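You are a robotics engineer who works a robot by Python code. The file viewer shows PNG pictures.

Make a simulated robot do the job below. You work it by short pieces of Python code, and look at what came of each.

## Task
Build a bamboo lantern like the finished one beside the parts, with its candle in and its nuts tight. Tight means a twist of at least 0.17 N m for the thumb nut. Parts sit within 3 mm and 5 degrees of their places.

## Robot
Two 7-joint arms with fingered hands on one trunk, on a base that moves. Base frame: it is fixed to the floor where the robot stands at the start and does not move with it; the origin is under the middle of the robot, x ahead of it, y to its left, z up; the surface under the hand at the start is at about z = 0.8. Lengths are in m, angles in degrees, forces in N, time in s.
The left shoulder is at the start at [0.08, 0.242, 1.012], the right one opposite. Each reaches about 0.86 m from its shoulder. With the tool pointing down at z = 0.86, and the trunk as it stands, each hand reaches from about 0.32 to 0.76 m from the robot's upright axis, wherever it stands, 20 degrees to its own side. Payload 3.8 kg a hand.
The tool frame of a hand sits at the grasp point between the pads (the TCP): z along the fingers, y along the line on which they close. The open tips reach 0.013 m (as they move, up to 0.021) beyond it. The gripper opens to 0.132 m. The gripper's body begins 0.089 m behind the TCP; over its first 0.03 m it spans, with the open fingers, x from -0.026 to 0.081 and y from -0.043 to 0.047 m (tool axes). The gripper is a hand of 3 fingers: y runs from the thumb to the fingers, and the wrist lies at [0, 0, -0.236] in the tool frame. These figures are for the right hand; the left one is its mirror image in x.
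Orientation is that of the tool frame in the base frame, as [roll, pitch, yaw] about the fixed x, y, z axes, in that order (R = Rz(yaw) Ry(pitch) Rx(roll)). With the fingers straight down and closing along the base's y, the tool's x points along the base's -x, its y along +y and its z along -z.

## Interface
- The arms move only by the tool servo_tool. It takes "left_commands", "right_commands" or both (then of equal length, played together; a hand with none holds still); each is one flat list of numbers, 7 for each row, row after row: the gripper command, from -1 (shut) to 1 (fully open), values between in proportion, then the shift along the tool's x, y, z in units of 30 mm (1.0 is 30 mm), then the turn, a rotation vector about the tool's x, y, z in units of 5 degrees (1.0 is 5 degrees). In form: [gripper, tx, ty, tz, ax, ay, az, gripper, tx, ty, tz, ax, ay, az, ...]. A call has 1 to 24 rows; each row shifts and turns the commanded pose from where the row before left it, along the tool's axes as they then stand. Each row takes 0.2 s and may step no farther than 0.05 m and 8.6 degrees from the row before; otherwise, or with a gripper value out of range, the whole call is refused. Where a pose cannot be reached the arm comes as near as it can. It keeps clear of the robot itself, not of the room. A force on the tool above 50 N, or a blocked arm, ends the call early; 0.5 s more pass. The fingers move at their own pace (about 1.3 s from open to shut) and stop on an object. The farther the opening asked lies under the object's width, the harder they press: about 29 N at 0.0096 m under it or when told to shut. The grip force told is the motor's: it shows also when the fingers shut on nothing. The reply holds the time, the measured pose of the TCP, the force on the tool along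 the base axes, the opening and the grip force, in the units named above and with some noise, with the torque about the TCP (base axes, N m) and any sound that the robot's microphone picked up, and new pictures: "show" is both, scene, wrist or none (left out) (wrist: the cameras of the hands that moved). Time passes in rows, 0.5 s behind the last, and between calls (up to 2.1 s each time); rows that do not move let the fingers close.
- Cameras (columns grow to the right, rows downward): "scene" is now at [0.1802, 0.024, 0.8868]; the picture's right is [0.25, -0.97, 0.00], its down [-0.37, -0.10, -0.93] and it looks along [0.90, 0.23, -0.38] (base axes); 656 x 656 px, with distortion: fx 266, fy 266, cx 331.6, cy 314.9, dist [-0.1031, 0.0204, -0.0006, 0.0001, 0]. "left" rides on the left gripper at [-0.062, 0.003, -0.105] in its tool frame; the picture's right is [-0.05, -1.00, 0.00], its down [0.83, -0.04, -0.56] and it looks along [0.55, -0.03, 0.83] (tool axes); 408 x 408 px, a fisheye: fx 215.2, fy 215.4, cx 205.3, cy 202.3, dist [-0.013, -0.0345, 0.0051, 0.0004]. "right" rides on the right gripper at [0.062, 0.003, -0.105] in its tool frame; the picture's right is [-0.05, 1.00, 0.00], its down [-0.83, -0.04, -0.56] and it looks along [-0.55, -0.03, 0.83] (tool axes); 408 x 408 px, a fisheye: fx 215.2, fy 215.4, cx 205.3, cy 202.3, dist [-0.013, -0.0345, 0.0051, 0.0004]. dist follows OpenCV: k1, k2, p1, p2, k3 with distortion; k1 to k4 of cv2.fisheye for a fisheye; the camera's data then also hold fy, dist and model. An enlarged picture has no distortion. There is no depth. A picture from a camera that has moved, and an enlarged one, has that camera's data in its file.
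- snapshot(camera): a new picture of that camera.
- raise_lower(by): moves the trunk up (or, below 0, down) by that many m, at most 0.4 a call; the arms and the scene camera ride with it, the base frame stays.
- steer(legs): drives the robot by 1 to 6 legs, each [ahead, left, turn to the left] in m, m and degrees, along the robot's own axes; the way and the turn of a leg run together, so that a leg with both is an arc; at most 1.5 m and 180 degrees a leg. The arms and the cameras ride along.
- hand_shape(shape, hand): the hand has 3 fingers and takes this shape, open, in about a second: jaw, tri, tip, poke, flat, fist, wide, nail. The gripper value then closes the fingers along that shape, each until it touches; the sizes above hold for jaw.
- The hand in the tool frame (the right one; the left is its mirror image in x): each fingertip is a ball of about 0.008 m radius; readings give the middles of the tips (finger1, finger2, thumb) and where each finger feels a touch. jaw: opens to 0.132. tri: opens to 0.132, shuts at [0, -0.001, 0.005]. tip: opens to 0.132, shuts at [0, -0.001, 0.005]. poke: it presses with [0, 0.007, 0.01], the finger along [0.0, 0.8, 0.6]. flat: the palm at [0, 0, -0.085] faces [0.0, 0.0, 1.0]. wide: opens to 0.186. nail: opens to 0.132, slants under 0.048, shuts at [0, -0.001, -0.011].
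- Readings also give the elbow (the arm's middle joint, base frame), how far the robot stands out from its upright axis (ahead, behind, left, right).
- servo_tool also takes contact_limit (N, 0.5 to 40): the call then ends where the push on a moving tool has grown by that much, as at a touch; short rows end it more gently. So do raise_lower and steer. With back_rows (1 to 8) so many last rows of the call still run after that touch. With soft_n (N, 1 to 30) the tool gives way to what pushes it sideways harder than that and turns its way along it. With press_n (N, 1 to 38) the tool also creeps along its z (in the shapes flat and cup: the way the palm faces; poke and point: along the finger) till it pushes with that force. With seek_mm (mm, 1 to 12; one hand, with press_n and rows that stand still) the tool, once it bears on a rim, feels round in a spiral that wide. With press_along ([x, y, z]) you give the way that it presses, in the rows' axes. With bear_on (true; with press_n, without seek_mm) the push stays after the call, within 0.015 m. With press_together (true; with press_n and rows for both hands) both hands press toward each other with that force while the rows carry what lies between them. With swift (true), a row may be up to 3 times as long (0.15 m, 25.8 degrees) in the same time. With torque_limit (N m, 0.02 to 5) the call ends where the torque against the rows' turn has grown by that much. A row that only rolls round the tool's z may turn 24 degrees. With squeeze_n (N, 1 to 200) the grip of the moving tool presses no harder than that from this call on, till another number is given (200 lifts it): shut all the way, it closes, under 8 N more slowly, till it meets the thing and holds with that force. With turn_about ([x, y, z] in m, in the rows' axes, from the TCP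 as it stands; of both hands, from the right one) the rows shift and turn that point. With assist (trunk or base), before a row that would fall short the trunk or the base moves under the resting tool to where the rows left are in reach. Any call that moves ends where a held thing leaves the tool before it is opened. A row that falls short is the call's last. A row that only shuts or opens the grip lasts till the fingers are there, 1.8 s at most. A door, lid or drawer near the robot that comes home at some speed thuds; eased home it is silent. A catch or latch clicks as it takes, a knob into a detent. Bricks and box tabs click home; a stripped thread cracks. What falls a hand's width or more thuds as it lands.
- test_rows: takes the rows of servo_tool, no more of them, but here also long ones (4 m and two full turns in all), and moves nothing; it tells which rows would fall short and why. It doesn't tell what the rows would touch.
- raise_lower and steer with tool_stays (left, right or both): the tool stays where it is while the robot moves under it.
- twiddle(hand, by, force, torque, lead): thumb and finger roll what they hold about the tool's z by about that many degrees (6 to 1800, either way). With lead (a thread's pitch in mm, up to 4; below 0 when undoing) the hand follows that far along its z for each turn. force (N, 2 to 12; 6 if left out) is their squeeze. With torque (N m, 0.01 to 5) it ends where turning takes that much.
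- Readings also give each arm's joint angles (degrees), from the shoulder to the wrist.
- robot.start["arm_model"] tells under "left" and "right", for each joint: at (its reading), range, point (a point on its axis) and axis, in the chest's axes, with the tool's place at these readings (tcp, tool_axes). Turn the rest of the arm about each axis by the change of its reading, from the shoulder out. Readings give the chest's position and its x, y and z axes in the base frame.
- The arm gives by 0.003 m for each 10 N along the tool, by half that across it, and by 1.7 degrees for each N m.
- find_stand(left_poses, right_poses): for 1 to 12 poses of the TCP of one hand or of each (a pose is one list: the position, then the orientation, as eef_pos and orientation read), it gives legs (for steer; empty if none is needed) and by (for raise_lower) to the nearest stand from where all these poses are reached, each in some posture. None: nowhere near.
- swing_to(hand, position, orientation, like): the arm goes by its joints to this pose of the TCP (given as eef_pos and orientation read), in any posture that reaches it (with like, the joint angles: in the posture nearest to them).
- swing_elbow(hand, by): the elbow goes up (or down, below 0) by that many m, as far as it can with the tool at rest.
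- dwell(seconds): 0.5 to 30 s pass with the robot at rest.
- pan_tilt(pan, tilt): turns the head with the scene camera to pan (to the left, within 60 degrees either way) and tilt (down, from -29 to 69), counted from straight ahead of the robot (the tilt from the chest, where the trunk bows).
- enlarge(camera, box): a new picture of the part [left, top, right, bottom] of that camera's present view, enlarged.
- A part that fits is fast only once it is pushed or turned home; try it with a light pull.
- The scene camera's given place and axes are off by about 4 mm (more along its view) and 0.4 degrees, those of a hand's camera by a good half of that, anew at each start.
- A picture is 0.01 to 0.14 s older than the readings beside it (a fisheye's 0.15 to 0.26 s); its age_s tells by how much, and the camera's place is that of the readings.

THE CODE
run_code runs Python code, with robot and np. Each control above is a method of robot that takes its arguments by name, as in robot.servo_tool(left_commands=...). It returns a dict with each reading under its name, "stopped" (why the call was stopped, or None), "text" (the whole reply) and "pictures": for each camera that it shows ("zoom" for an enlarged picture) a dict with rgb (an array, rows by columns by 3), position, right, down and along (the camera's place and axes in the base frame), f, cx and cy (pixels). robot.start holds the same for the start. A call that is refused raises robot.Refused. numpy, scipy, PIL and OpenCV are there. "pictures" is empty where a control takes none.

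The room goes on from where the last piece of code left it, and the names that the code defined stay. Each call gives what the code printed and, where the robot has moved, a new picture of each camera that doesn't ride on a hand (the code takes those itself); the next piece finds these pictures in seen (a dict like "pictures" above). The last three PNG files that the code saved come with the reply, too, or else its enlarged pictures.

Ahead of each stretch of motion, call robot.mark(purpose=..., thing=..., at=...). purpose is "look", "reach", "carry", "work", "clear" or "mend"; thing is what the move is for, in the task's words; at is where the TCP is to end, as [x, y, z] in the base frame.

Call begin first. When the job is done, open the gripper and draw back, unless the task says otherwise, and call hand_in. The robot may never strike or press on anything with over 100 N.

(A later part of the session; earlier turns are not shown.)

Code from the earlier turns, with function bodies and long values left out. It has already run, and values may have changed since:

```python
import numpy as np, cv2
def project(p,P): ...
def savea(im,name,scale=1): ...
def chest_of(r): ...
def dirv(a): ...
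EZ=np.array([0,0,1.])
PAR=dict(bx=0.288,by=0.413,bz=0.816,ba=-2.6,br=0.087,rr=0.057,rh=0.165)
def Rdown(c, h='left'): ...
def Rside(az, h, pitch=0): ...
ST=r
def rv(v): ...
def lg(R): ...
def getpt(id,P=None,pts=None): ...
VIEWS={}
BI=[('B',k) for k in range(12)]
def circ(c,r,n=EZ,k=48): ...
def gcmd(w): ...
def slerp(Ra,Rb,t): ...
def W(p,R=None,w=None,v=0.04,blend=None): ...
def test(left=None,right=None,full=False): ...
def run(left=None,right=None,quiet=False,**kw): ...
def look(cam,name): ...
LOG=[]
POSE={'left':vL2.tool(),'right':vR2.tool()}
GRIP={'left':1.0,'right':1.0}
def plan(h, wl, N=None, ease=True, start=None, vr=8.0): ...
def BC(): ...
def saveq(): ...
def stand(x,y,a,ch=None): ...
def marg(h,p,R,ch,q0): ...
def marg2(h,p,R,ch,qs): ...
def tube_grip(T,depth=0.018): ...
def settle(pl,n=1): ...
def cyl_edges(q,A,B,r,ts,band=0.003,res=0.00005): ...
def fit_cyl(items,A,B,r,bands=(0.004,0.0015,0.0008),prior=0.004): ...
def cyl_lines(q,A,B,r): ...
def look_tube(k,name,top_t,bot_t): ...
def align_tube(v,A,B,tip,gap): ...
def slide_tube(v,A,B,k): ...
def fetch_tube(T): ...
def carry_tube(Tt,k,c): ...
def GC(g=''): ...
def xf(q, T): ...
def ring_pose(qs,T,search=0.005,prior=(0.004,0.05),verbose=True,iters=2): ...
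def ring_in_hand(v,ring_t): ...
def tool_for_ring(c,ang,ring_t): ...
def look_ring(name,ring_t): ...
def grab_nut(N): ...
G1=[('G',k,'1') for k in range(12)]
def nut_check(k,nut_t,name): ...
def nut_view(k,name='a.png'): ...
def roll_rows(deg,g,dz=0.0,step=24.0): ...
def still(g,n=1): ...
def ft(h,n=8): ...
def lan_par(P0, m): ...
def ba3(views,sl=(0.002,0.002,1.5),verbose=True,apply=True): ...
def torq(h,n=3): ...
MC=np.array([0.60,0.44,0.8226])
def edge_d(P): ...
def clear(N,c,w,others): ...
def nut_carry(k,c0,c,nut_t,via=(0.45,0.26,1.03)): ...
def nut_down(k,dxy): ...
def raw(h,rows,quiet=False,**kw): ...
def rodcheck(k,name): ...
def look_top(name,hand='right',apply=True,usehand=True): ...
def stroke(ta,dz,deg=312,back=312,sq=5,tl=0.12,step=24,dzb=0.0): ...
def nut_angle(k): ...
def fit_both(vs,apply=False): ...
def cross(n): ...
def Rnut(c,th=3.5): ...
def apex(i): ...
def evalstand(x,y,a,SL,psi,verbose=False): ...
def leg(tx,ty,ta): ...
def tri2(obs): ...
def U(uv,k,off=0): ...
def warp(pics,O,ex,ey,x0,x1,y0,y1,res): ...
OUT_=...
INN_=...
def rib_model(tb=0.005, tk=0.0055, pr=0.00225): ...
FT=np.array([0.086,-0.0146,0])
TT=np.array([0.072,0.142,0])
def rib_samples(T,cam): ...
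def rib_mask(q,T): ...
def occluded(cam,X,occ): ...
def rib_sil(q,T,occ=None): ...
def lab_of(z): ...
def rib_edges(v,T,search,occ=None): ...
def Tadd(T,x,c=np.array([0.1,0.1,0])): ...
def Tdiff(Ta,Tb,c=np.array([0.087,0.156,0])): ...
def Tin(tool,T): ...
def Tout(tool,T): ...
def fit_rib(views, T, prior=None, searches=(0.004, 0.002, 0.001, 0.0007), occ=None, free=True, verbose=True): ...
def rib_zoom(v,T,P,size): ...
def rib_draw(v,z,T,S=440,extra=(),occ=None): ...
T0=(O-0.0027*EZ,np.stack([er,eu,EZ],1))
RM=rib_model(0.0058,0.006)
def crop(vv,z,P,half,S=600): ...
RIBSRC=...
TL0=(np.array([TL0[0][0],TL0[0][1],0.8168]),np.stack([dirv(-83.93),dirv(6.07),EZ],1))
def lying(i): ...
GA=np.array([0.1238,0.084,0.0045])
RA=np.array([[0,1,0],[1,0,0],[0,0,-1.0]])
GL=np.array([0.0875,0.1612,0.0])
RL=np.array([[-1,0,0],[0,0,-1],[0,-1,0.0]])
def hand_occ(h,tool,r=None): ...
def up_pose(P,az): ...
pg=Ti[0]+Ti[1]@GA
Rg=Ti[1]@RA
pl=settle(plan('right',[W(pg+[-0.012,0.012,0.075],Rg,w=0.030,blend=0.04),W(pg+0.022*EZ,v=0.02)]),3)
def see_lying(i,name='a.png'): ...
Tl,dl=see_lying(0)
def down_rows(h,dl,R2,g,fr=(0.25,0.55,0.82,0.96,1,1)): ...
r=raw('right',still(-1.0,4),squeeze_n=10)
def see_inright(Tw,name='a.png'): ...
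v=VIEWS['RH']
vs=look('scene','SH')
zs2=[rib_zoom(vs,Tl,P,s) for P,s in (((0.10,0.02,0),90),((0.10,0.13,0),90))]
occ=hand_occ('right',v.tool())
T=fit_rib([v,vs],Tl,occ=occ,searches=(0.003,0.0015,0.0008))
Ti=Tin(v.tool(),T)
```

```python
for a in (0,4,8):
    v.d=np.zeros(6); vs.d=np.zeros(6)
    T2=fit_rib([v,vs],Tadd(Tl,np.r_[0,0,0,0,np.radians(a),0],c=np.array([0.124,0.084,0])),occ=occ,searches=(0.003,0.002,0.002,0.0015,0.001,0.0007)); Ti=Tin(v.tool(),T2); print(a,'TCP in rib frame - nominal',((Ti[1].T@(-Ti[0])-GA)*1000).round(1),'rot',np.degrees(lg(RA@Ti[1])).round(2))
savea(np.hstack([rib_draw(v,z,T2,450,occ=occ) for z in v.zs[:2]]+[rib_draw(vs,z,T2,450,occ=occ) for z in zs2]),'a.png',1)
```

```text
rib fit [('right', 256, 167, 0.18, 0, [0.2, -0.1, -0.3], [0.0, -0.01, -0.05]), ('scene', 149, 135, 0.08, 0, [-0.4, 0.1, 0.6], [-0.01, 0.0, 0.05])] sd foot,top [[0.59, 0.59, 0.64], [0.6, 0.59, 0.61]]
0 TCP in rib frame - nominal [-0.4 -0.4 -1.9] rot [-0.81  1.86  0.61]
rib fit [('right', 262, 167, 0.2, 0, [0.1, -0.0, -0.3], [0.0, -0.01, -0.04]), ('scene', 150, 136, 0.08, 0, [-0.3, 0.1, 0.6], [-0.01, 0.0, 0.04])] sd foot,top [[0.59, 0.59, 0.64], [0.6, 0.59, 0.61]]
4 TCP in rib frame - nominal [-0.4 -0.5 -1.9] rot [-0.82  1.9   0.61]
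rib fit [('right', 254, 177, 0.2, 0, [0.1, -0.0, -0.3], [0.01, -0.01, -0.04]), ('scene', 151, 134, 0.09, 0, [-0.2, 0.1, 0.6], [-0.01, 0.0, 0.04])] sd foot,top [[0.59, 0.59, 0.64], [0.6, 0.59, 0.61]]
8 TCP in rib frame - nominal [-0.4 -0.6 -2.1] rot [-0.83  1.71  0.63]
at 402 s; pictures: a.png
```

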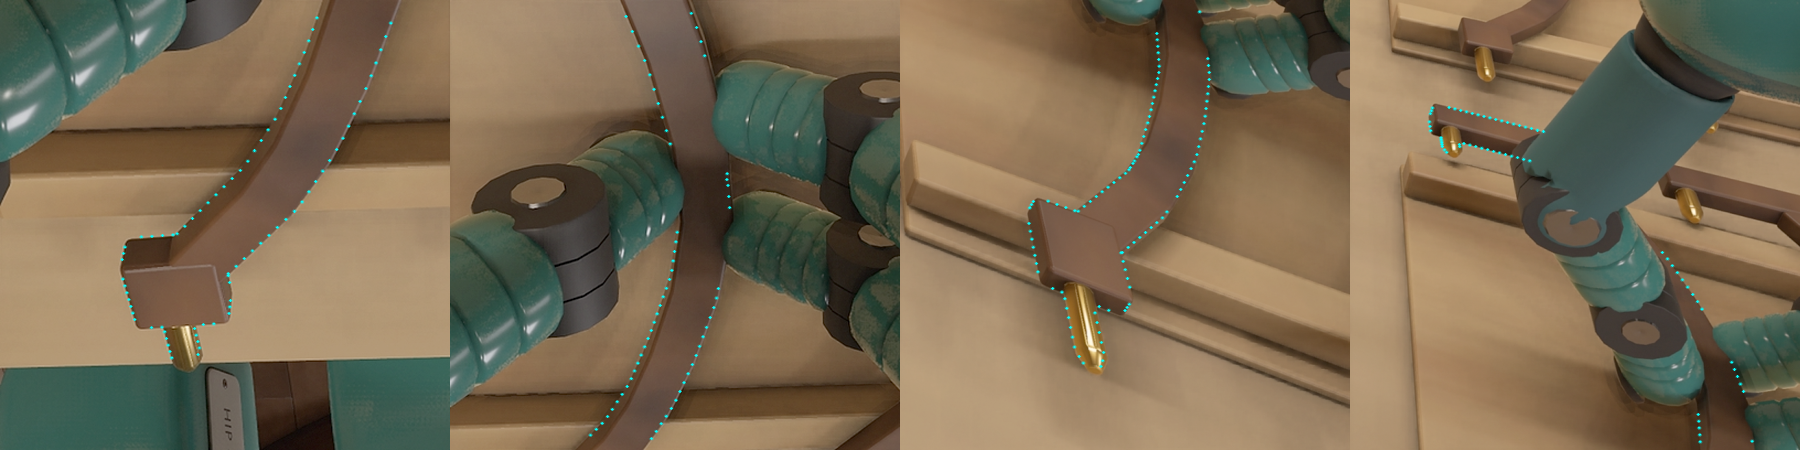

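```python
TiR=Tin(v.tool(),T2)
SL=np.array([0.31,0.19,1.04]); SAZ=-25
Rs_=up_pose([0,0,0],SAZ)[1]; TS=(SL-Rs_@GL,Rs_)
def tool_for(Tw,Ti):
    R=Tw[1]@Ti[1].T; return (Tw[0]-R@Ti[0],R)
HP=np.vstack(RM['hulls'][:12]+[FT[None],TT[None]])
def both(wl,wr,ns=3,vr=8.0):
    a=plan('left',wl,vr=vr) if wl else None; b=plan('right',wr,vr=vr) if wr else None
    N=max(len(x) for x in (a,b) if x)
    if a and len(a)<N: a=plan('left',wl,N,vr=vr)
    if b and len(b)<N: b=plan('right',wr,N,vr=vr)
    return (settle(a,ns) if a else None),(settle(b,ns) if b else None)
def raise_way(TiR):
    p,R=POSE['right']; pe,Re=tool_for(TS,TiR)
    return [W(p+0.022*EZ,v=0.012,blend=0.012),W(p+0.075*EZ+0.2*(pe-p)*[1,1,0],slerp(R,Re,0.18),v=0.035,blend=0.04),W(pe,Re)]
wl=[W([0.14,0.41,1.085],slerp(POSE['left'][1],Rs_@RL,0.7),w=0.028,blend=0.1),W(SL+0.03*EZ,Rs_@RL,v=0.035)]
a,b=both(wl,raise_way(TiR)); print(len(a),len(b))
zz=[(Tout((p,R),TiR)[0]+HP@Tout((p,R),TiR)[1].T)[:,2] for p,R,g in b]; print('rib z min',np.round([z.min() for z in zz],3),'max',np.round([z.max() for z in zz],3))
print(test(left=a,right=b))
```

```text
20 20
rib z min [0.818 0.826 0.846 0.86  0.867 0.869 0.868 0.865 0.862 0.86  0.858 0.858 0.858 0.859 0.861 0.863 0.864 0.864 0.864 0.864] max [0.827 0.836 0.859 0.892 0.918 0.938 0.956 0.971 0.985 0.997 1.008 1.017 1.025 1.031 1.036 1.039 1.039 1.039 1.039 1.039]
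rows 20 | every row is in reach
True
at 402 s; pictures: scene
```

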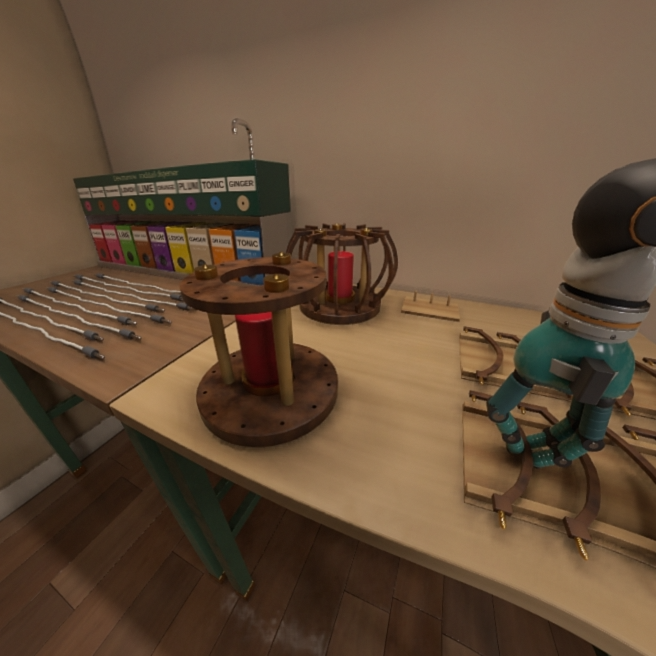

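```python
robot.mark(purpose='carry',thing='rib',at=list(tool_for(TS,TiR)[0]))
r=run(left=a,right=b); print(r['right_elbow'],r['left_elbow'])
def pin_holes(v,size=None,ring=True):
    n=len(v.zs)
    for az in (0,90,180,270):
        try: v.zoom(BC()+0.06*dirv(az),size)
        except Exception as e: pass
    if ring:
        for az in (60,180,300):
            try: v.zoom(GC('1')+0.04*dirv(az),size)
            except Exception as e: pass
    v.holes(BI,search=0.004)
    if ring: v.holes(G1,sig=0.8,search=0.004)
def see_station(T,prior=None,name='a.png',searches=(0.005,0.003,0.002,0.001,0.0007)):
    vs=look('scene','Ss'); vl=look('left','Ls'); vr=look('right','Rs')
    pin_holes(vs); pin_holes(vl,80); pin_holes(vr,70,False)
    zs=[rib_zoom(vs,T,P,s) for P,s in (((0.10,0.025,0),110),((0.10,0.125,0),120))]
    zl=[rib_zoom(vl,T,P,s) for P,s in (((0.10,0.14,0),130),)]
    zr=[rib_zoom(vr,T,P,s) for P,s in (((0.10,0.02,0),90),((0.10,0.13,0),170))]
    occ=np.vstack([hand_occ('right',vr.tool()),hand_occ('left',vl.tool())])
    T=fit_rib([vs,vl,vr],T,prior=prior,occ=occ,searches=searches)
    if name: savea(np.hstack([rib_draw(vv,z,T,360,occ=occ) for vv,Z in ((vs,zs),(vl,zl),(vr,zr)) for z in Z]),name,1)
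    return T,vs,vl,vr
Tw,vs,vl,vr=see_station(Tout(POSE['right'],TiR))
pl_,Rl_=vl.tool(); print('left goal - now',((Tw[0]+Tw[1]@GL-pl_)*1000).round(1),'rot in tool',np.degrees(lg(Rl_.T@Tw[1]@RL)).round(2)); Ti=Tin(vr.tool(),Tw); print('in right',((Ti[1].T@(-Ti[0])-GA)*1000).round(1),np.degrees(lg(RA@Ti[1])).round(2))
```

```text
t 406.1 stopped: None
  left [0.3099 0.1894 1.0702] [-179.9   -0.1  155. ] F [-0.9, -0.6, -0.1] T [-0.02, 0.01, 0.01] w 0.0278 f 0.1 q [113.6, 22.8, -73.4, 78.6, -75.3, 93.4, -58.6]
  right [0.3415 0.1725 0.962 ] [-44.4 -89.1 -72.1] F [0.1, -0.9, 0.6] T [-0.04, 0.01, 0.03] w 0.005 f 9.7 q [5.2, 42.8, -22.6, 127.3, -156.1, 10.3, -76.3]
  > left_mean force: [0.28, -0.09, -0.11]
  > right_mean force: [-0.11, -0.18, -0.31]
  > right_touch: [[0.0108, 0.003, 0.0046], [-0.0101, 0.004, 0.0047], [0.0008, -0.0049, 0.0048]]
  > left joints allow a turn about the tool's z of: [110.0, -270.0]
  > right joints allow a turn about the tool's z of: [210.0, -100.0]
[0.0987, -0.304, 0.9284] [0.1212, 0.4178, 1.281]
rib fit [('scene', 202, 196, 0.12, 18, [0.1, -0.0, 0.1], [0.0, 0.01, 0.01]), ('left', 110, 102, 0.08, 10, [0.7, -0.5, 0.8], [0.03, -0.0, -0.03]), ('right', 253, 174, 0.15, 3, [0.5, 1.4, 0.7], [-0.04, -0.06, -0.04])] sd foot,top [[0.16, 0.12, 0.11], [0.19, 0.12, 0.13]]
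left goal - now [ -2.8  -0.4 -32.3] rot in tool [-2.81 -1.26 -2.08]
in right [-0.5 -0.  -1.2] [2.2  3.43 1.65]
at 406 s; pictures: scene, a.png
```

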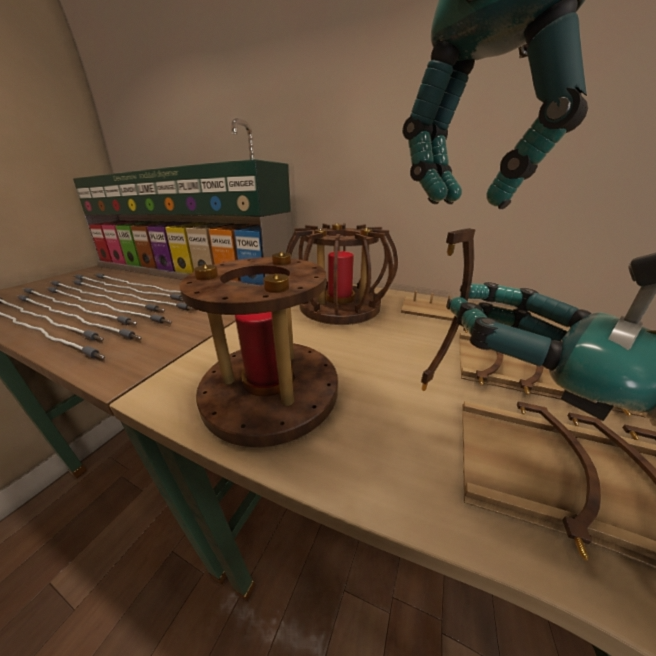

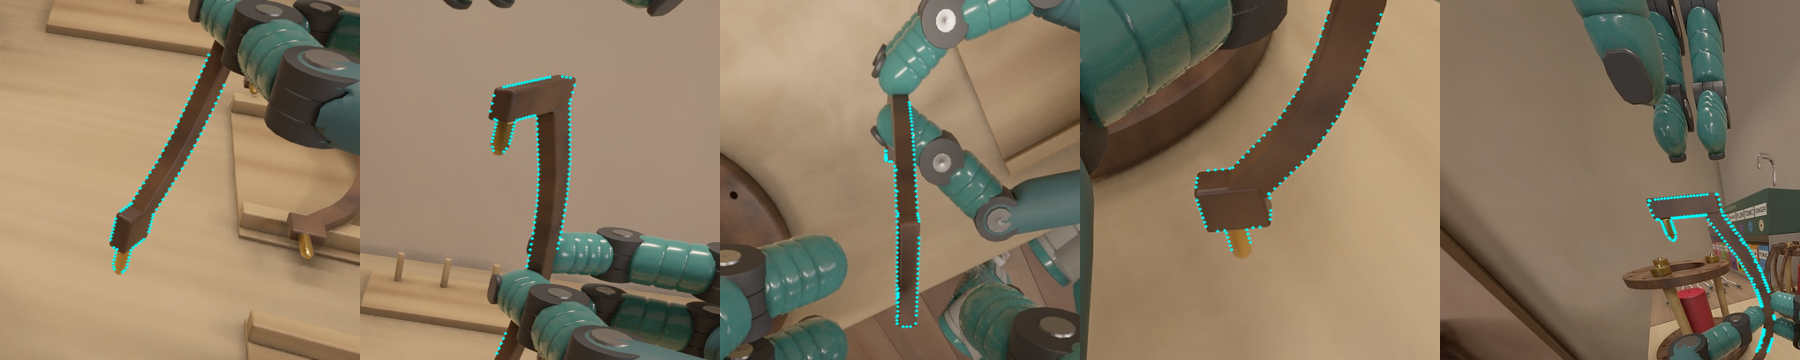

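```python
def goal_cmd(h,v,pg,Rg):
    # commanded pose that brings the true tool to (pg,Rg)
    pt,Rt=v.tool(); p,R=POSE[h]; return p+(pg-pt),Rg@Rt.T@R
def glide(h,pe,Re,g=None,fr=(0.22,0.5,0.76,0.93,1,1,1),lead=1.8):
    p,R=POSE[h]; g=GRIP[h] if g is None else g; out=[]
    for f in fr:
        q=p+(pe-p)*f; k=min(1,f*lead); q[:2]=p[:2]+(pe-p)[:2]*k; out.append((q,slerp(R,Re,k),g))
    return out
pe,Re=goal_cmd('left',vl,Tw[0]+Tw[1]@GL,Tw[1]@RL)
robot.mark(purpose='reach',thing='rib',at=list(pe))
r=run(left=glide('left',pe,Re),contact_limit=3)
Tw,vs,vl,vr=see_station(Tw,searches=(0.002,0.001,0.0007))
def inhand(v,T,G,RR):
    Ti=Tin(v.tool(),T); print(v.cam,'TCP in rib (r,h,n) - nominal',((Ti[1].T@(-Ti[0])-G)*1000).round(1),'rib rot',np.degrees(lg(RR@Ti[1])).round(2)); return Ti
TiL=inhand(vl,Tw,GL,RL); print(r['left_fingertips'])
```

```text
t 408.1 stopped: None
  left [0.3075 0.1883 1.0374] [177.4   1.4 156.8] F [-0.5, -0.7, -0.3] T [-0.02, -0.03, 0.0] w 0.0278 f 0.1 q [111.7, 22.7, -76.1, 83.3, -79.6, 89.7, -53.4]
  > left_mean force: [0.34, 0.36, -0.13]
  > right_mean force: [-0.22, -0.02, 0.24]
  > right_touch: [[0.0117, 0.0029, 0.0048], [-0.01, 0.004, 0.0047], [0.0012, -0.0046, 0.0044]]
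  > left joints allow a turn about the tool's z of: [120.0, -270.0]
rib fit [('scene', 201, 192, 0.13, 19, [0.0, -0.0, 0.1], [0.0, 0.01, 0.01]), ('left', 160, 151, 0.1, 9, [0.4, 0.2, -0.3], [0.01, -0.06, 0.03]), ('right', 173, 144, 0.14, 3, [0.3, 1.6, 0.6], [0.0, -0.02, -0.04])] sd foot,top [[0.17, 0.12, 0.12], [0.2, 0.11, 0.14]]
left TCP in rib (r,h,n) - nominal [-0.3 -3.   2.3] rib rot [-1.59 -0.75 -1.25]
[[-0.0125, 0.0215, 0.0051], [0.0123, 0.0227, 0.0055], [-0.0003, -0.0226, 0.0041]]
at 408 s; pictures: scene, a.png
```

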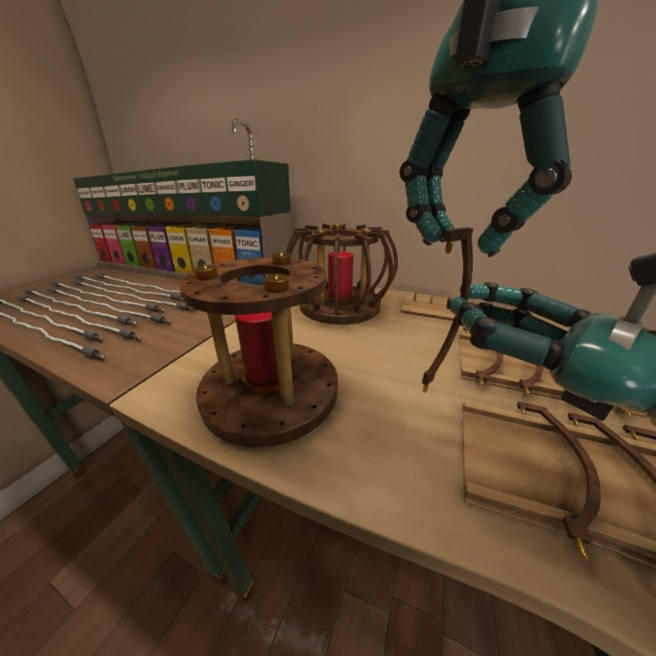

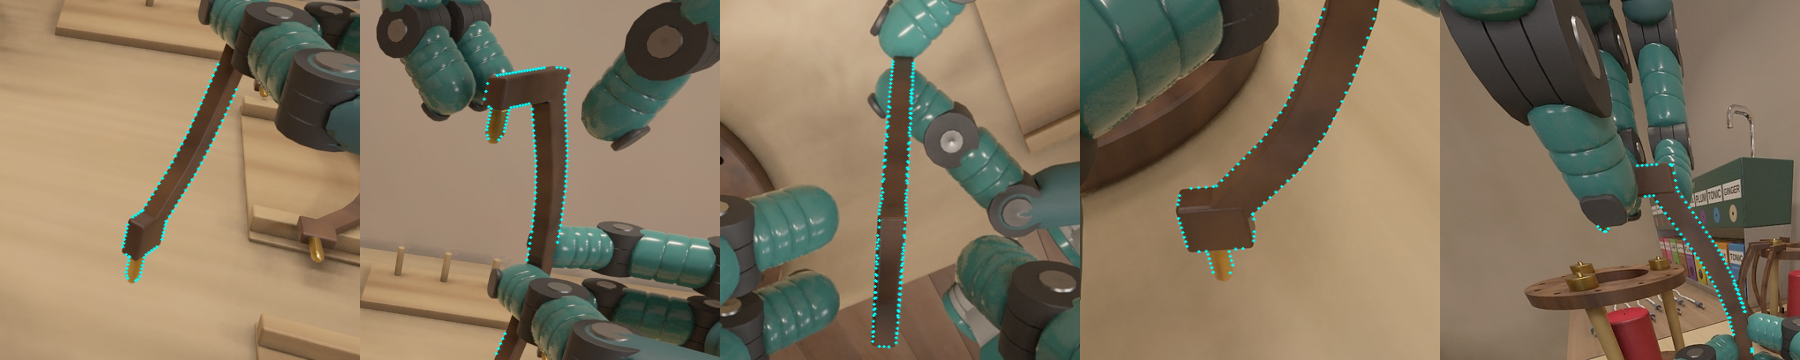

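```python
inhand(vr,Tw,GA,RA); print(POSE['left'][0],vl.tool()[0],pe, Tw[0]+Tw[1]@GL); print(LOG[-2]['right_fingertips'],LOG[-1]['right_fingertips'],LOG[-2]['right_finger_force'],LOG[-1]['right_finger_force'],LOG[-2]['right_eef_pos'],LOG[-1]['right_eef_pos'],LOG[-2]['right_orientation'],LOG[-1]['right_orientation'],LOG[-2]['right_joint angles'],LOG[-1]['right_joint angles'])
```

```text
right TCP in rib (r,h,n) - nominal [-0.4 -0.4 -1.6] rib rot [0.4  2.57 0.65]
[0.3075 0.1883 1.0374] [0.3085 0.1876 1.0363] [0.3071 0.189  1.0379] [0.3096 0.1895 1.0394]
[[0.0121, 0.0093, 0.0048], [-0.0118, 0.0097, 0.0047], [-0.0003, -0.0099, 0.0042]] [[0.0121, 0.0093, 0.0048], [-0.0118, 0.0097, 0.0047], [-0.001, -0.0106, 0.0039]] 9.7 9.6 [0.342, 0.1713, 0.9616] [0.3421, 0.1713, 0.9615] [-47.3, -89.1, -69.0] [-49.3, -89.2, -67.2] [5.2, 42.8, -22.6, 127.3, -156.1, 10.3, -76.3] [5.2, 42.8, -22.6, 127.3, -156.1, 10.3, -76.3]
at 408 s; pictures: none, as the robot has not moved
```

```python
pe,Re=goal_cmd('left',vl,Tw[0]+Tw[1]@GL,Tw[1]@RL)
r=run(left=glide('left',pe,Re,fr=(0.6,1,1)),quiet=True)
r=raw('left',still(-1.0,4),squeeze_n=14); print(r['left_fingertips'],r['right_fingertips'],r['right_ft_force'])
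Tw,vs,vl,vr=see_station(Tw,searches=(0.004,0.002,0.001,0.0007)); TiL=inhand(vl,Tw,GL,RL); inhand(vr,Tw,GA,RA);
```

```text
t 410.6 stopped: None
  left [0.3087 0.1904 1.0409] [179.1   0.1 156.2] F [0.4, -0.6, 0.6] T [0.02, -0.04, -0.01] w 0.0024 f 14.4 q [111.4, 22.8, -75.4, 81.3, -77.9, 90.8, -55.9]
  > left_mean force: [0.14, -0.04, 0.01]
  > left_touch: [[-0.0103, 0.0034, 0.0049], [0.0119, 0.0028, 0.0056], [-0.0002, -0.003, 0.0039]]
  > right_mean force: [-0.04, -0.13, -0.13]
  > right_touch: [[0.0107, 0.0028, 0.0044], [-0.01, 0.0039, 0.0032], [0.0007, -0.005, 0.0039]]
  > left joints allow a turn about the tool's z of: [110.0, -270.0]
[[-0.0122, 0.009, 0.0048], [0.0118, 0.0086, 0.0052], [-0.0005, -0.0087, 0.0043]] [[0.0121, 0.0093, 0.0048], [-0.0118, 0.0097, 0.0047], [-0.001, -0.0106, 0.0039]] [-0.4, -0.6, 0.1]
rib fit [('scene', 166, 161, 0.15, 18, [-0.0, -0.0, 0.1], [0.0, 0.01, 0.0]), ('left', 99, 98, 0.05, 11, [0.5, 0.1, -0.0], [0.01, -0.07, 0.04]), ('right', 174, 140, 0.15, 3, [0.5, 1.4, 0.3], [0.01, -0.01, -0.03])] sd foot,top [[0.18, 0.15, 0.12], [0.24, 0.14, 0.15]]
left TCP in rib (r,h,n) - nominal [-1.6  1.6  0.2] rib rot [-0.72 -0.21 -0.24]
right TCP in rib (r,h,n) - nominal [-0.4 -0.4 -1.5] rib rot [-0.39  2.47  0.55]
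at 411 s; pictures: scene, a.png
```

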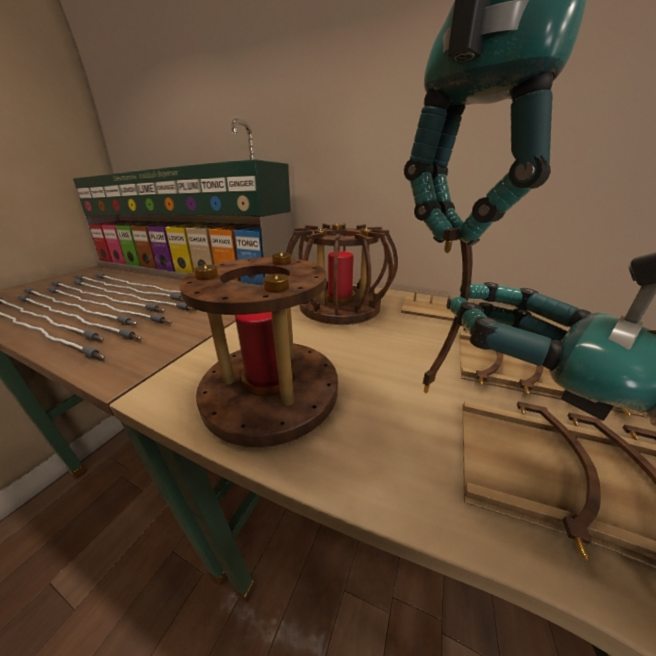

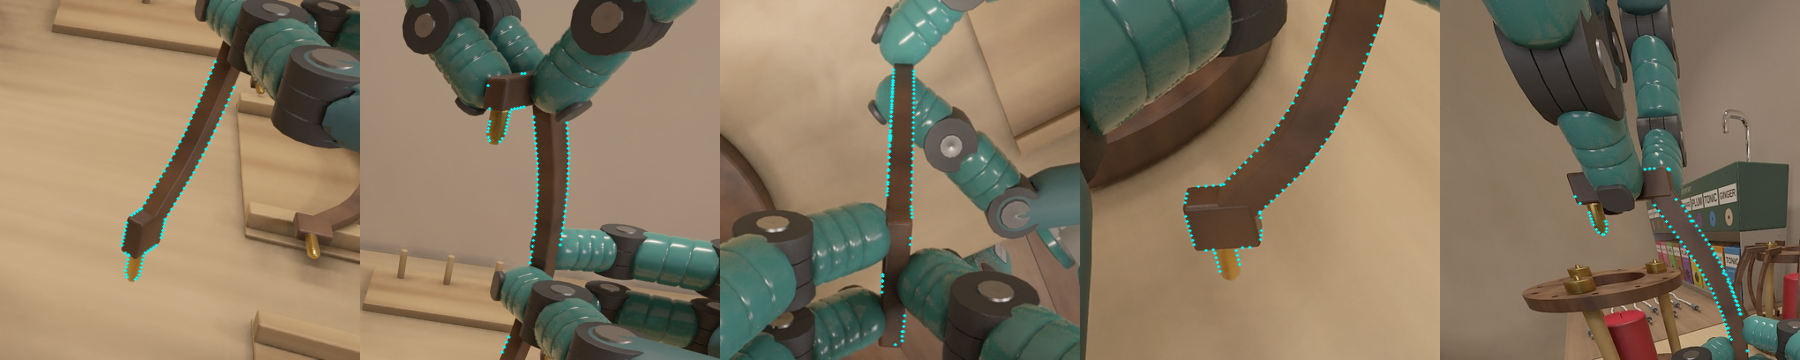

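```python
robot.mark(purpose='clear',thing='rib',at=list(POSE['right'][0]))
r=raw('right',still(gcmd(0.030),3)); print(r['left_fingertips'],r['left_finger_force'])
Tw,vs,vl,vr=see_station(Tw,searches=(0.005,0.003,0.002,0.001,0.0007)); TiL=inhand(vl,Tw,GL,RL)
```

```text
t 412.2 stopped: None
  right [0.3416 0.1722 0.9619] [-48.1 -89.2 -68.3] F [-0.1, 0.0, 0.2] T [0.05, 0.02, -0.01] w 0.031 f 0.0 q [5.2, 42.8, -22.6, 127.3, -156.1, 10.3, -76.3]
  > left_mean force: [-0.21, 0.04, 0.05]
  > left_touch: [[-0.0113, 0.0029, 0.0046], [0.0111, 0.0038, 0.0051], [0.0, -0.0033, 0.004]]
  > right_mean force: [-0.14, 0.09, -0.07]
  > right joints allow a turn about the tool's z of: [210.0, -100.0]
[[-0.0122, 0.009, 0.0048], [0.0118, 0.0086, 0.0052], [-0.0005, -0.0087, 0.0043]] 14.1
rib fit [('scene', 169, 163, 0.15, 18, [-0.0, 0.0, 0.1], [-0.01, 0.01, 0.0]), ('left', 112, 108, 0.1, 11, [0.6, -0.1, -0.3], [0.01, -0.07, 0.04]), ('right', 202, 149, 0.16, 4, [0.3, 1.6, 0.6], [0.03, -0.03, -0.01])] sd foot,top [[0.16, 0.15, 0.12], [0.2, 0.15, 0.14]]
left TCP in rib (r,h,n) - nominal [-1.3  1.1  0.3] rib rot [-2.36 -0.18 -0.64]
at 412 s; pictures: scene, a.png
```

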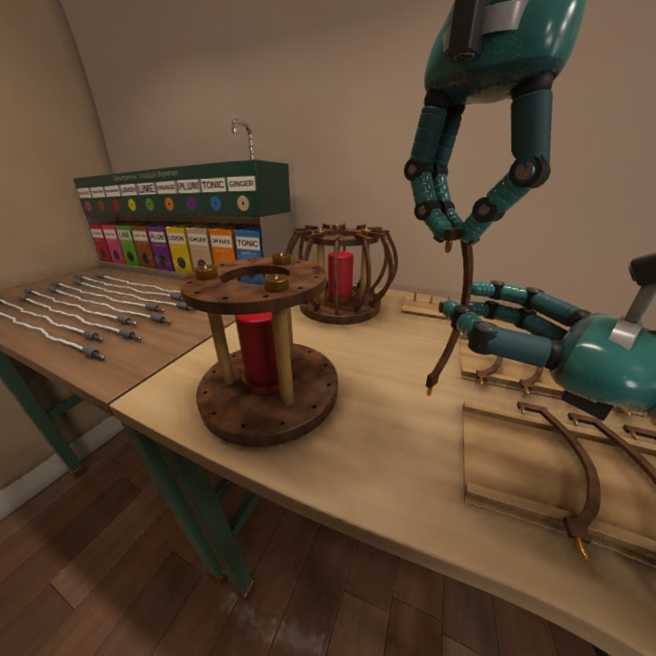

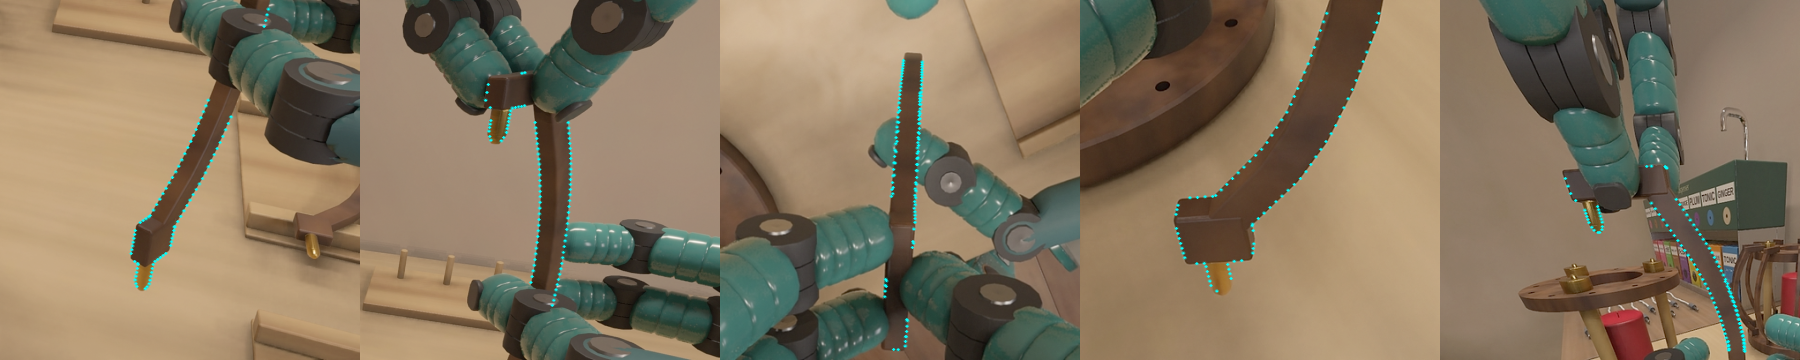

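```python
def seat(k):
    B=getpt(('B',k)); G=getpt(('G',k,'1')); R=up_pose(B,PAR['ba']+30*k+0.1)[1]
    a=R@np.array([0.072-0.0861,0.152,0]); b=G-B; a/=np.linalg.norm(a); b/=np.linalg.norm(b); R=rv(np.cross(a,b))@R
    return (B-R@np.array([0.0861,-0.0002,0]),R)
def lifted(T,dz,dr=0.0): return (T[0]+dz*EZ+dr*T[1][:,0]*[1,1,0],T[1])
HOV=0.0195
def next_way(i):
    p,R=POSE['right']; Ti=lying(i); pg=Ti[0]+Ti[1]@GA; Rg=Ti[1]@RA
    return [W(p-0.03*R[:,2],v=0.02,blend=0.02),W(pg+[-0.005,0.01,0.07],Rg,w=0.030,blend=0.04),W(pg+0.022*EZ,v=0.02)]
GA=np.array([0.1238,0.084,0.0055])
k=11; Th=lifted(seat(k),HOV+0.001); ph,Rh=tool_for(Th,TiL); pp,_=tool_for(lifted(Th,0.004,0.03),TiL); p,R=POSE['left']
wl=[W(p+0.03*dirv(65),v=0.02,blend=0.02),W(pp,Rh,v=0.035,blend=0.02),W(ph,v=0.015)]
a,b=both(wl,next_way(1)); print(len(a))
def rib_clear(pl,Ti,done):
    # least gap of the carried rib to base, ring, nuts, placed ribs and the model
    out=[]
    for p,R,g in pl:
        T=Tout((p,R),Ti); X=T[0]+CP@T[1].T; rr=np.hypot(*(X[:,:2]-BC()[:2]).T); h=X[:,2]-PAR['bz']
        d=min(np.hypot(np.maximum(rr-0.098,0),np.maximum(h,0)).min(),np.hypot(np.maximum(rr-0.082,0),np.maximum(np.maximum(h-0.152,0.14-h),0)).min(),(X[:,2]-0.801).min())
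        for j in range(3): d=min(d,np.hypot(np.maximum(np.hypot(*(X[:,:2]-getpt(('RT',j))[:2]).T)-0.012,0),np.maximum(np.maximum(h-0.1665,0.15-h),0)).min()-0.0025)
        for j in done:
            S=seat(j); Y=S[0]+CP@S[1].T; d=min(d,np.linalg.norm(X[:,None]-Y[None],axis=2).min()-0.008)
        dm=np.hypot(np.maximum(np.hypot(*(X[:,:2]-MC[:2]).T)-0.129,0),np.maximum(X[:,2]-0.99,0)).min()-0.004
        out.append(round(min(d,dm)*1000))
    return out
mid=(OUT_+INN_)/2; hh=np.linspace(0.011,0.1525,36)
CP=np.array([(np.interp(h,mid[:,0],mid[:,1]),h,0) for h in hh]+[(r_,0.1564,0) for r_ in np.linspace(0.07,0.1,8)]+[(0.086,h,0) for h in (-0.0147,-0.008,0,0.006)]+[(0.072,h,0) for h in (0.142,0.147)]+[(0.081,0,0),(0.095,0,0)])
DONE=[]; print(rib_clear(a,TiL,DONE)); ok=test(left=a,right=b)
if ok:
    robot.mark(purpose='carry',thing='rib',at=list(ph)); r=run(left=a,right=b); print(r['left_fingertips'])
def see_hover(k,TiL,name='a.png',searches=(0.004,0.002,0.001,0.0007),sig=(0.0008,0.0008,0.0008,0.02,0.01,0.005),Tw=None):
    vs=look('scene','Sh'); vl=look('left','Lh'); pin_holes(vs); ba3([vs],sl=(0.003,0.003,1.5)); pin_holes(vl,80)
    T=Tout(vl.tool(),TiL) if Tw is None else Tw; S=seat(k)
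    zs=[rib_zoom(vs,T,P,s) for P,s in (((0.115,0.08,0),130),((0.088,0.0,0),60),((0.085,0.148,0),60))]
    zl=[rib_zoom(vl,T,P,s) for P,s in (((0.10,0.14,0),130),)]
    occ=np.vstack([hand_occ('left',vl.tool()),lantern_occ(DONE)])
    T=fit_rib([vs,vl],T,prior=(vl,TiL,sig),occ=occ,searches=searches)
    B=getpt(('B',k)); G=getpt(('G',k,'1')); f=T[0]+T[1]@FT; t=T[0]+T[1]@TT
    print('foot-hole (r,h,n)',(S[1].T@(f-B)*1000).round(1),' top-hole',(S[1].T@(t-G)*1000).round(1))
    ex=[circ(B,0.00285),circ(G,0.00285),np.array([f,f-(f-B)@EZ*EZ]),np.array([t,t-(t-G)@EZ*EZ])]
    if name: savea(np.hstack([rib_draw(vv,z,T,440,extra=ex,occ=occ) for vv,Z in ((vs,zs),(vl,zl)) for z in Z]),name,1)
    return T,vs,vl
def lantern_occ(done):
    o=[]; c=BC()
    for h in np.arange(0.005,0.095,0.008): o.append([c[0],c[1],c[2]+h,0.0285])
    for j in range(3):
        P=getpt(('RT',j))
        for h in np.arange(0.004,0.14,0.006): o.append([P[0],P[1],c[2]+h,0.0075])
        o.append([P[0],P[1],c[2]+0.157,0.0135])
    for r_ in (0.046,0.055,0.064,0.0755):
        for a_ in np.arange(0,360,360/(2*np.pi*r_/0.007)): o.append([*(c+r_*dirv(a_)+0.146*EZ),0.0072])
    for j in done:
        S=seat(j)
        for P in CP[:44]: o.append([*(S[0]+S[1]@P),0.0055])
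    return np.array(o)
if ok: Tw,vs,vl=see_hover(k,TiL); Ti2=inhand(vl,Tw,GL,RL)
```

```text
21
[63, 63, 63, 63, 62, 59, 55, 50, 46, 38, 29, 21, 13, 8, 7, 6, 6, 6, 6, 6, 6]
rows 21 | right hand would fall short: row 7, 8, 9, 10 (row 7: joint 4 at its end (1 is at the shoulder); short by 0.009 m and 7.0 degrees; another posture of the arm reaches the last pose; with assist the robot looks for a place from which the rows are in reach)
at 412 s; pictures: scene
```

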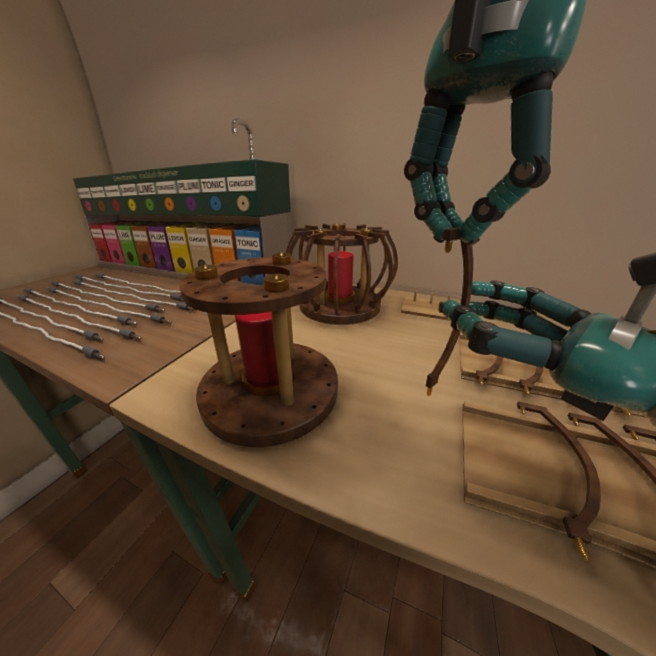

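```python
ch=chest_of(ST); SHR=ch[0]+ch[1]@np.array([0.0317,-0.2418,0.0035]); print(SHR)
def wd(pl): return np.array([np.linalg.norm(p-0.236*R[:,2]-SHR) for p,R,g in pl])
print(wd(b).round(3))
def next_way(i):
    p,R=POSE['right']; Ti=lying(i); pg=Ti[0]+Ti[1]@GA; Rg=Ti[1]@RA; p1=p-0.022*R[:,2]+[0.006,0,0]; p3=pg+[0,0.008,0.06]
    for off in np.arange(0,0.12,0.01):
        pm=(p1+p3)/2+[off,0,-0.25*off]
        wl_=[W(p1,v=0.02,blend=0.015),W(pm,slerp(R,Rg,0.55),w=0.030,blend=0.06),W(p3,Rg,blend=0.035),W(pg+0.022*EZ,v=0.02)]
        if wd(plan('right',wl_)).min()>0.29: break
    print('bow',off); return wl_
a,b=both(wl,next_way(1)); print(len(a),wd(b).round(3)); ok=test(left=a,right=b)
```

```text
[ 0.0086 -0.1123  1.1765]
[0.321 0.313 0.287 0.267 0.25  0.238 0.23  0.229 0.233 0.242 0.256 0.273 0.294 0.317 0.343 0.354 0.357 0.359 0.359 0.359 0.359]
bow 0.09
21 [0.321 0.315 0.304 0.296 0.293 0.294 0.297 0.303 0.309 0.316 0.323 0.329 0.334 0.34  0.349 0.356 0.358 0.359 0.359 0.359 0.359]
rows 21 | every row is in reach
at 412 s; pictures: scene
```

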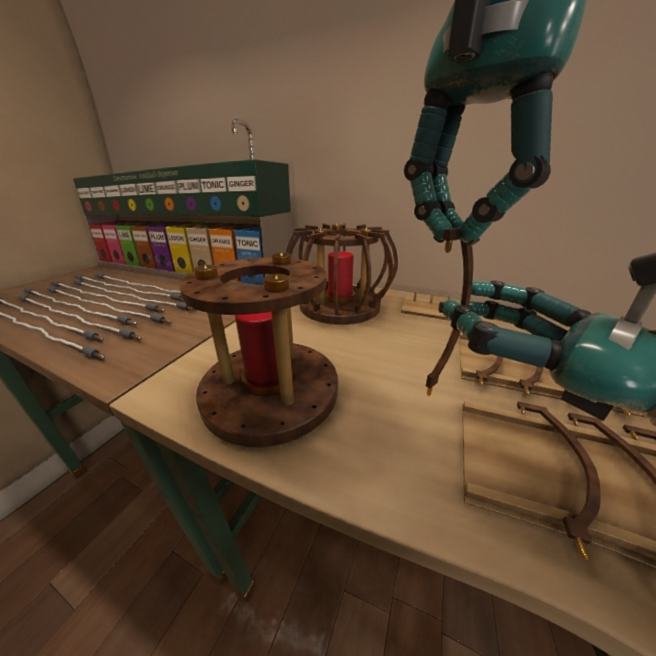

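```python
robot.mark(purpose='carry',thing='rib',at=list(ph)); r=run(left=a,right=b); print(r['left_fingertips'])
Tw,vs,vl=see_hover(k,TiL); Ti2=inhand(vl,Tw,GL,RL)
Tl,dl=see_lying(1,'b.png'); print(dl)
```

```text
t 416.5 stopped: None
  left [0.3495 0.341  1.0057] [177.7   0.6 140.2] F [0.7, 0.2, -1.0] T [0.0, 0.0, 0.01] w 0.0027 f 14.2 q [103.1, 35.7, -77.3, 77.9, -83.6, 88.8, -90.2]
  right [0.3305 0.0138 0.8444] [-179.9    0.     6.1] F [0.2, -0.6, -0.5] T [0.0, 0.0, 0.0] w 0.0312 f 0.0 q [37.1, 56.5, -30.6, 120.7, -114.9, 103.2, -17.3]
  > left_mean force: [0.27, 0.21, 0.39]
  > left_touch: [[-0.0104, 0.0031, 0.005], [0.0117, 0.004, 0.0044], [0.0006, -0.0027, 0.0042]]
  > right_mean force: [0.38, 0.19, 0.38]
  > left joints allow a turn about the tool's z of: [80.0, -290.0]
  > right joints allow a turn about the tool's z of: [190.0, -160.0]
[[-0.0122, 0.009, 0.0048], [0.0118, 0.0086, 0.0052], [-0.0005, -0.0087, 0.0043]]
lantern moved [-0.06 -0.02] mm -0.01 deg; rms 0.13 [('Sh', 20, [0.0, 0.0, 0.2], [-0.0, 0.01, -0.0])]
rib fit [('scene', 194, 167, 0.1, 20, [0.0, 0.0, 0.2], [-0.0, 0.01, -0.0]), ('left', 124, 98, 0.18, 9, [0.3, -0.1, 0.6], [0.01, -0.03, 0.02])] sd foot,top [[0.16, 0.2, 0.37], [0.12, 0.2, 0.18]]
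foot-hole (r,h,n) [ 2.3  6.5 -1.2]  top-hole [ 0.1 11.   0.1]
left TCP in rib (r,h,n) - nominal [-1.6  0.8  0.2] rib rot [-2.17 -0.24  0.11]
rib fit [('right', 268, 205, 0.14, 0, [0.0, 0.0, 0.0], [0.0, 0.0, 0.0])] sd foot,top [[0.09, 0.07, 0.19], [0.09, 0.06, 0.22]]
vs nominal [ 0.3  0.1 -0. ] [-0.17 -0.05  0.16]
[-0.0009  0.0002 -0.0215]
at 417 s; pictures: scene, a.png, b.png
```

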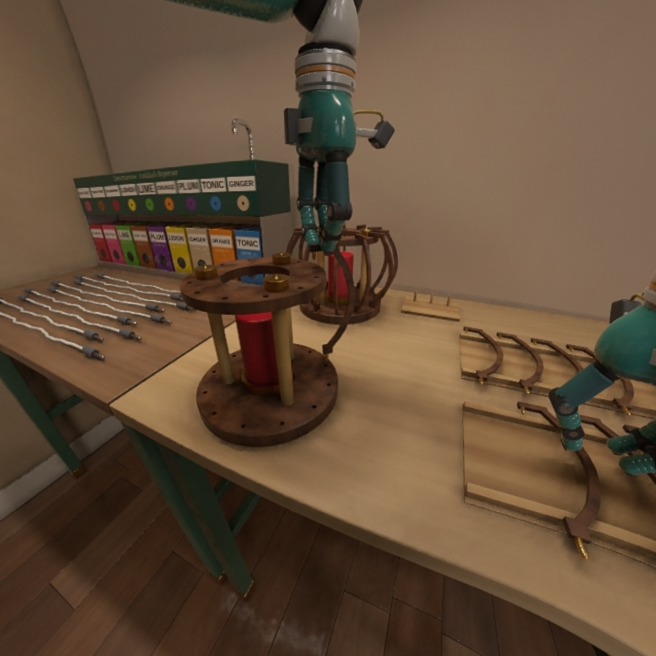

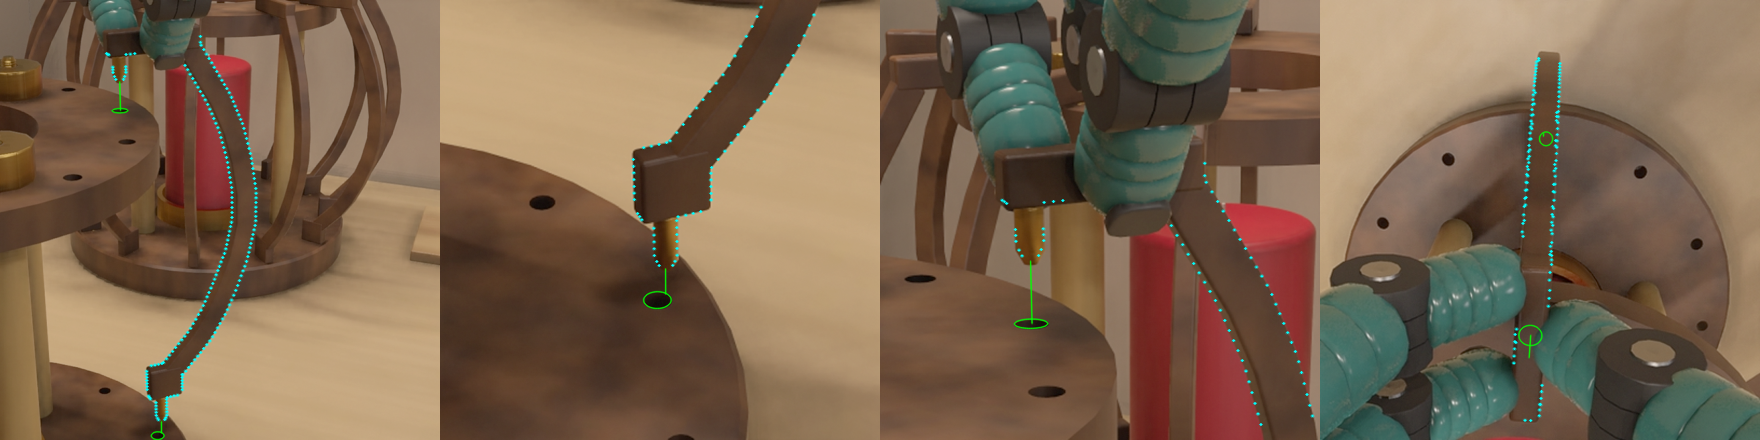

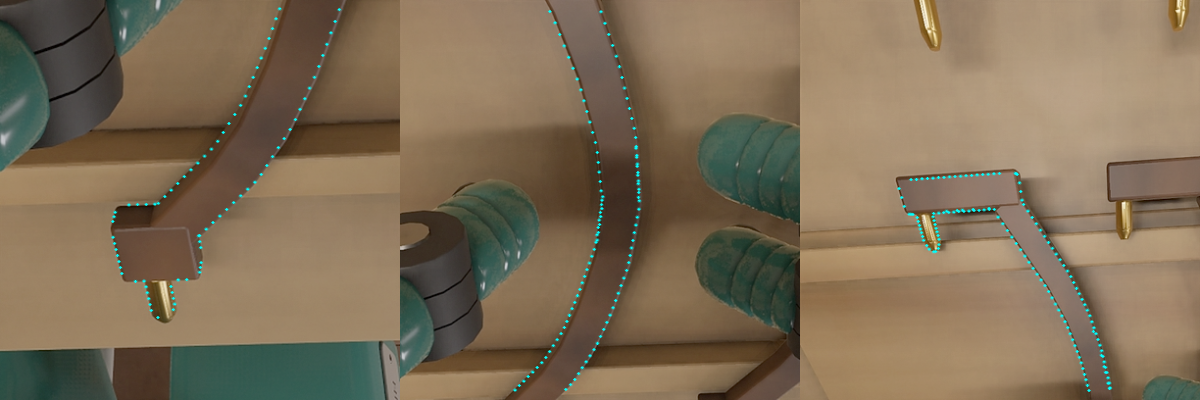

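```python
RIBSRC=RIBSRC.replace("    an=np.radians(np.arange(0,360,15))","    for h,r_ in OUT_[2:8]:\n        for u in (-0.3,-0.15,0,0.15,0.3): E.append((r_,h,u*tb,0,0,1,0))\n    an=np.radians(np.arange(0,360,15))")
exec(RIBSRC)
ims=[]
for vv,Ti_ in ((VIEWS['Ls'],TiL),(VIEWS['Lh'],Ti2)):
    z=[z for z in vv.zs if z.get('rib')][0]; q=vv.fix(z); T_=Tout(vv.tool(),Ti_); im=rib_draw(vv,z,T_,S=408*4)
    for P in ((0.1251,0.061,0),(0.0678,0.1604,0),(0.1028,0.1604,0)):
        u=((project(q,T_[0]+T_[1]@np.array(P)).ravel()+0.5)*4).astype(int); imb=cv2.copyMakeBorder(im,140,140,140,140,0); ims.append(imb[u[1]:u[1]+280,u[0]:u[0]+280])
    print(vv.name,(vv.d[:3]*1000).round(1),np.degrees(vv.d[3:]).round(2))
savea(np.hstack(ims),'a.png',1)
```

```text
Ls [ 0.6 -0.1 -0.3] [ 0.01 -0.07  0.04]
Lh [ 0.3 -0.1  0.6] [ 0.01 -0.03  0.02]
at 417 s; pictures: a.png
```

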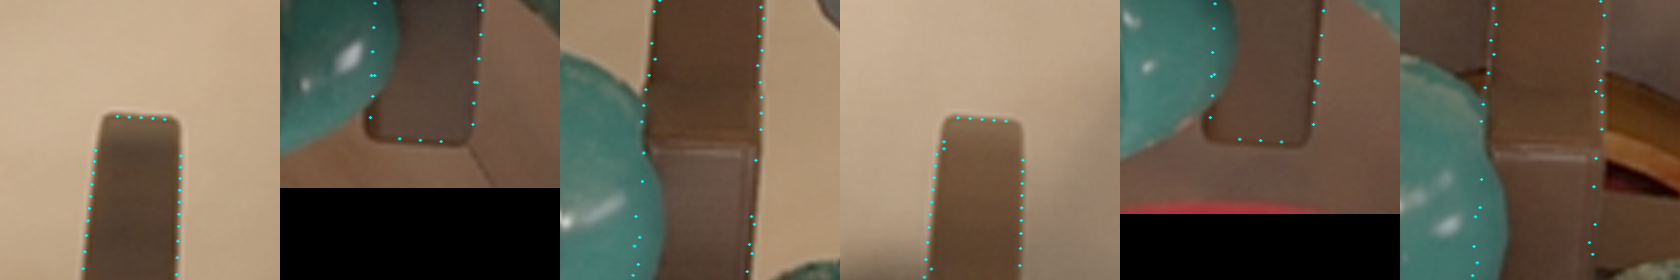

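```python
Tw,vs,vl=see_hover(k,Ti2,None,searches=(0.001,0.0007)); TiL=inhand(vl,Tw,GL,RL)
pe,Re=goal_cmd('left',vl,*tool_for(lifted(seat(k),0.0147+0.0025),TiL))
a=glide('left',pe,Re,fr=(0.3,0.7,1,1,1,1),lead=2); b=down_rows('right',dl,Tl[1]@RA,GRIP['right'])
robot.mark(purpose='carry',thing='rib',at=list(tool_for(seat(k),TiL)[0]))
r=run(left=a,right=b,contact_limit=3)
Tw,vs,vl=see_hover(k,TiL,searches=(0.002,0.001,0.0007)); TiL=inhand(vl,Tw,GL,RL)
```

```text
lantern moved [0.   0.01] mm -0.0 deg; rms 0.14 [('Sh', 20, [-0.0, -0.0, 0.2], [-0.0, 0.01, -0.0])]
rib fit [('scene', 195, 171, 0.11, 20, [-0.0, 0.0, 0.2], [-0.01, 0.01, -0.0]), ('left', 125, 108, 0.16, 9, [0.4, -0.1, 0.6], [0.02, -0.02, 0.02])] sd foot,top [[0.14, 0.18, 0.34], [0.11, 0.19, 0.17]]
foot-hole (r,h,n) [ 2.4  6.4 -1.4]  top-hole [ 0.1 10.8  0.2]
left TCP in rib (r,h,n) - nominal [-1.5  1.   0.2] rib rot [-2.1  -0.25  0.19]
t 418.0 stopped: None
  left [0.3497 0.341  1.0022] [178.4  -0.2 140.2] F [-0.2, -0.1, 0.0] T [-0.01, 0.01, -0.01] w 0.0027 f 13.4 q [102.8, 34.8, -77.5, 76.1, -83.1, 89.4, -91.3]
  right [0.3291 0.0145 0.8229] [-179.9    0.1    6.2] F [-0.9, -0.1, -0.5] T [-0.01, -0.02, 0.02] w 0.0312 f 0.0 q [37.2, 57.4, -35.2, 119.6, -116.3, 98.7, -16.9]
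  > left_touch: [[-0.0111, 0.0023, 0.0053], [0.0121, 0.0042, 0.0048], [0.0, -0.0035, 0.0032]]
  > left joints allow a turn about the tool's z of: [80.0, -290.0]
  > right joints allow a turn about the tool's z of: [200.0, -160.0]
lantern moved [ 0.05 -0.04] mm -0.01 deg; rms 0.14 [('Sh', 20, [-0.0, 0.0, 0.1], [-0.0, 0.01, 0.0])]
rib fit [('scene', 188, 160, 0.12, 20, [-0.0, 0.0, 0.1], [-0.0, 0.01, -0.0]), ('left', 124, 99, 0.15, 8, [0.6, 0.4, 0.2], [0.04, -0.03, 0.01])] sd foot,top [[0.15, 0.19, 0.35], [0.11, 0.19, 0.18]]
foot-hole (r,h,n) [-0.   2.4  0.5]  top-hole [-0.1  7.  -0.4]
left TCP in rib (r,h,n) - nominal [-1.5  1.1  0.2] rib rot [-2.15 -0.21  0.18]
at 418 s; pictures: scene, a.png
```

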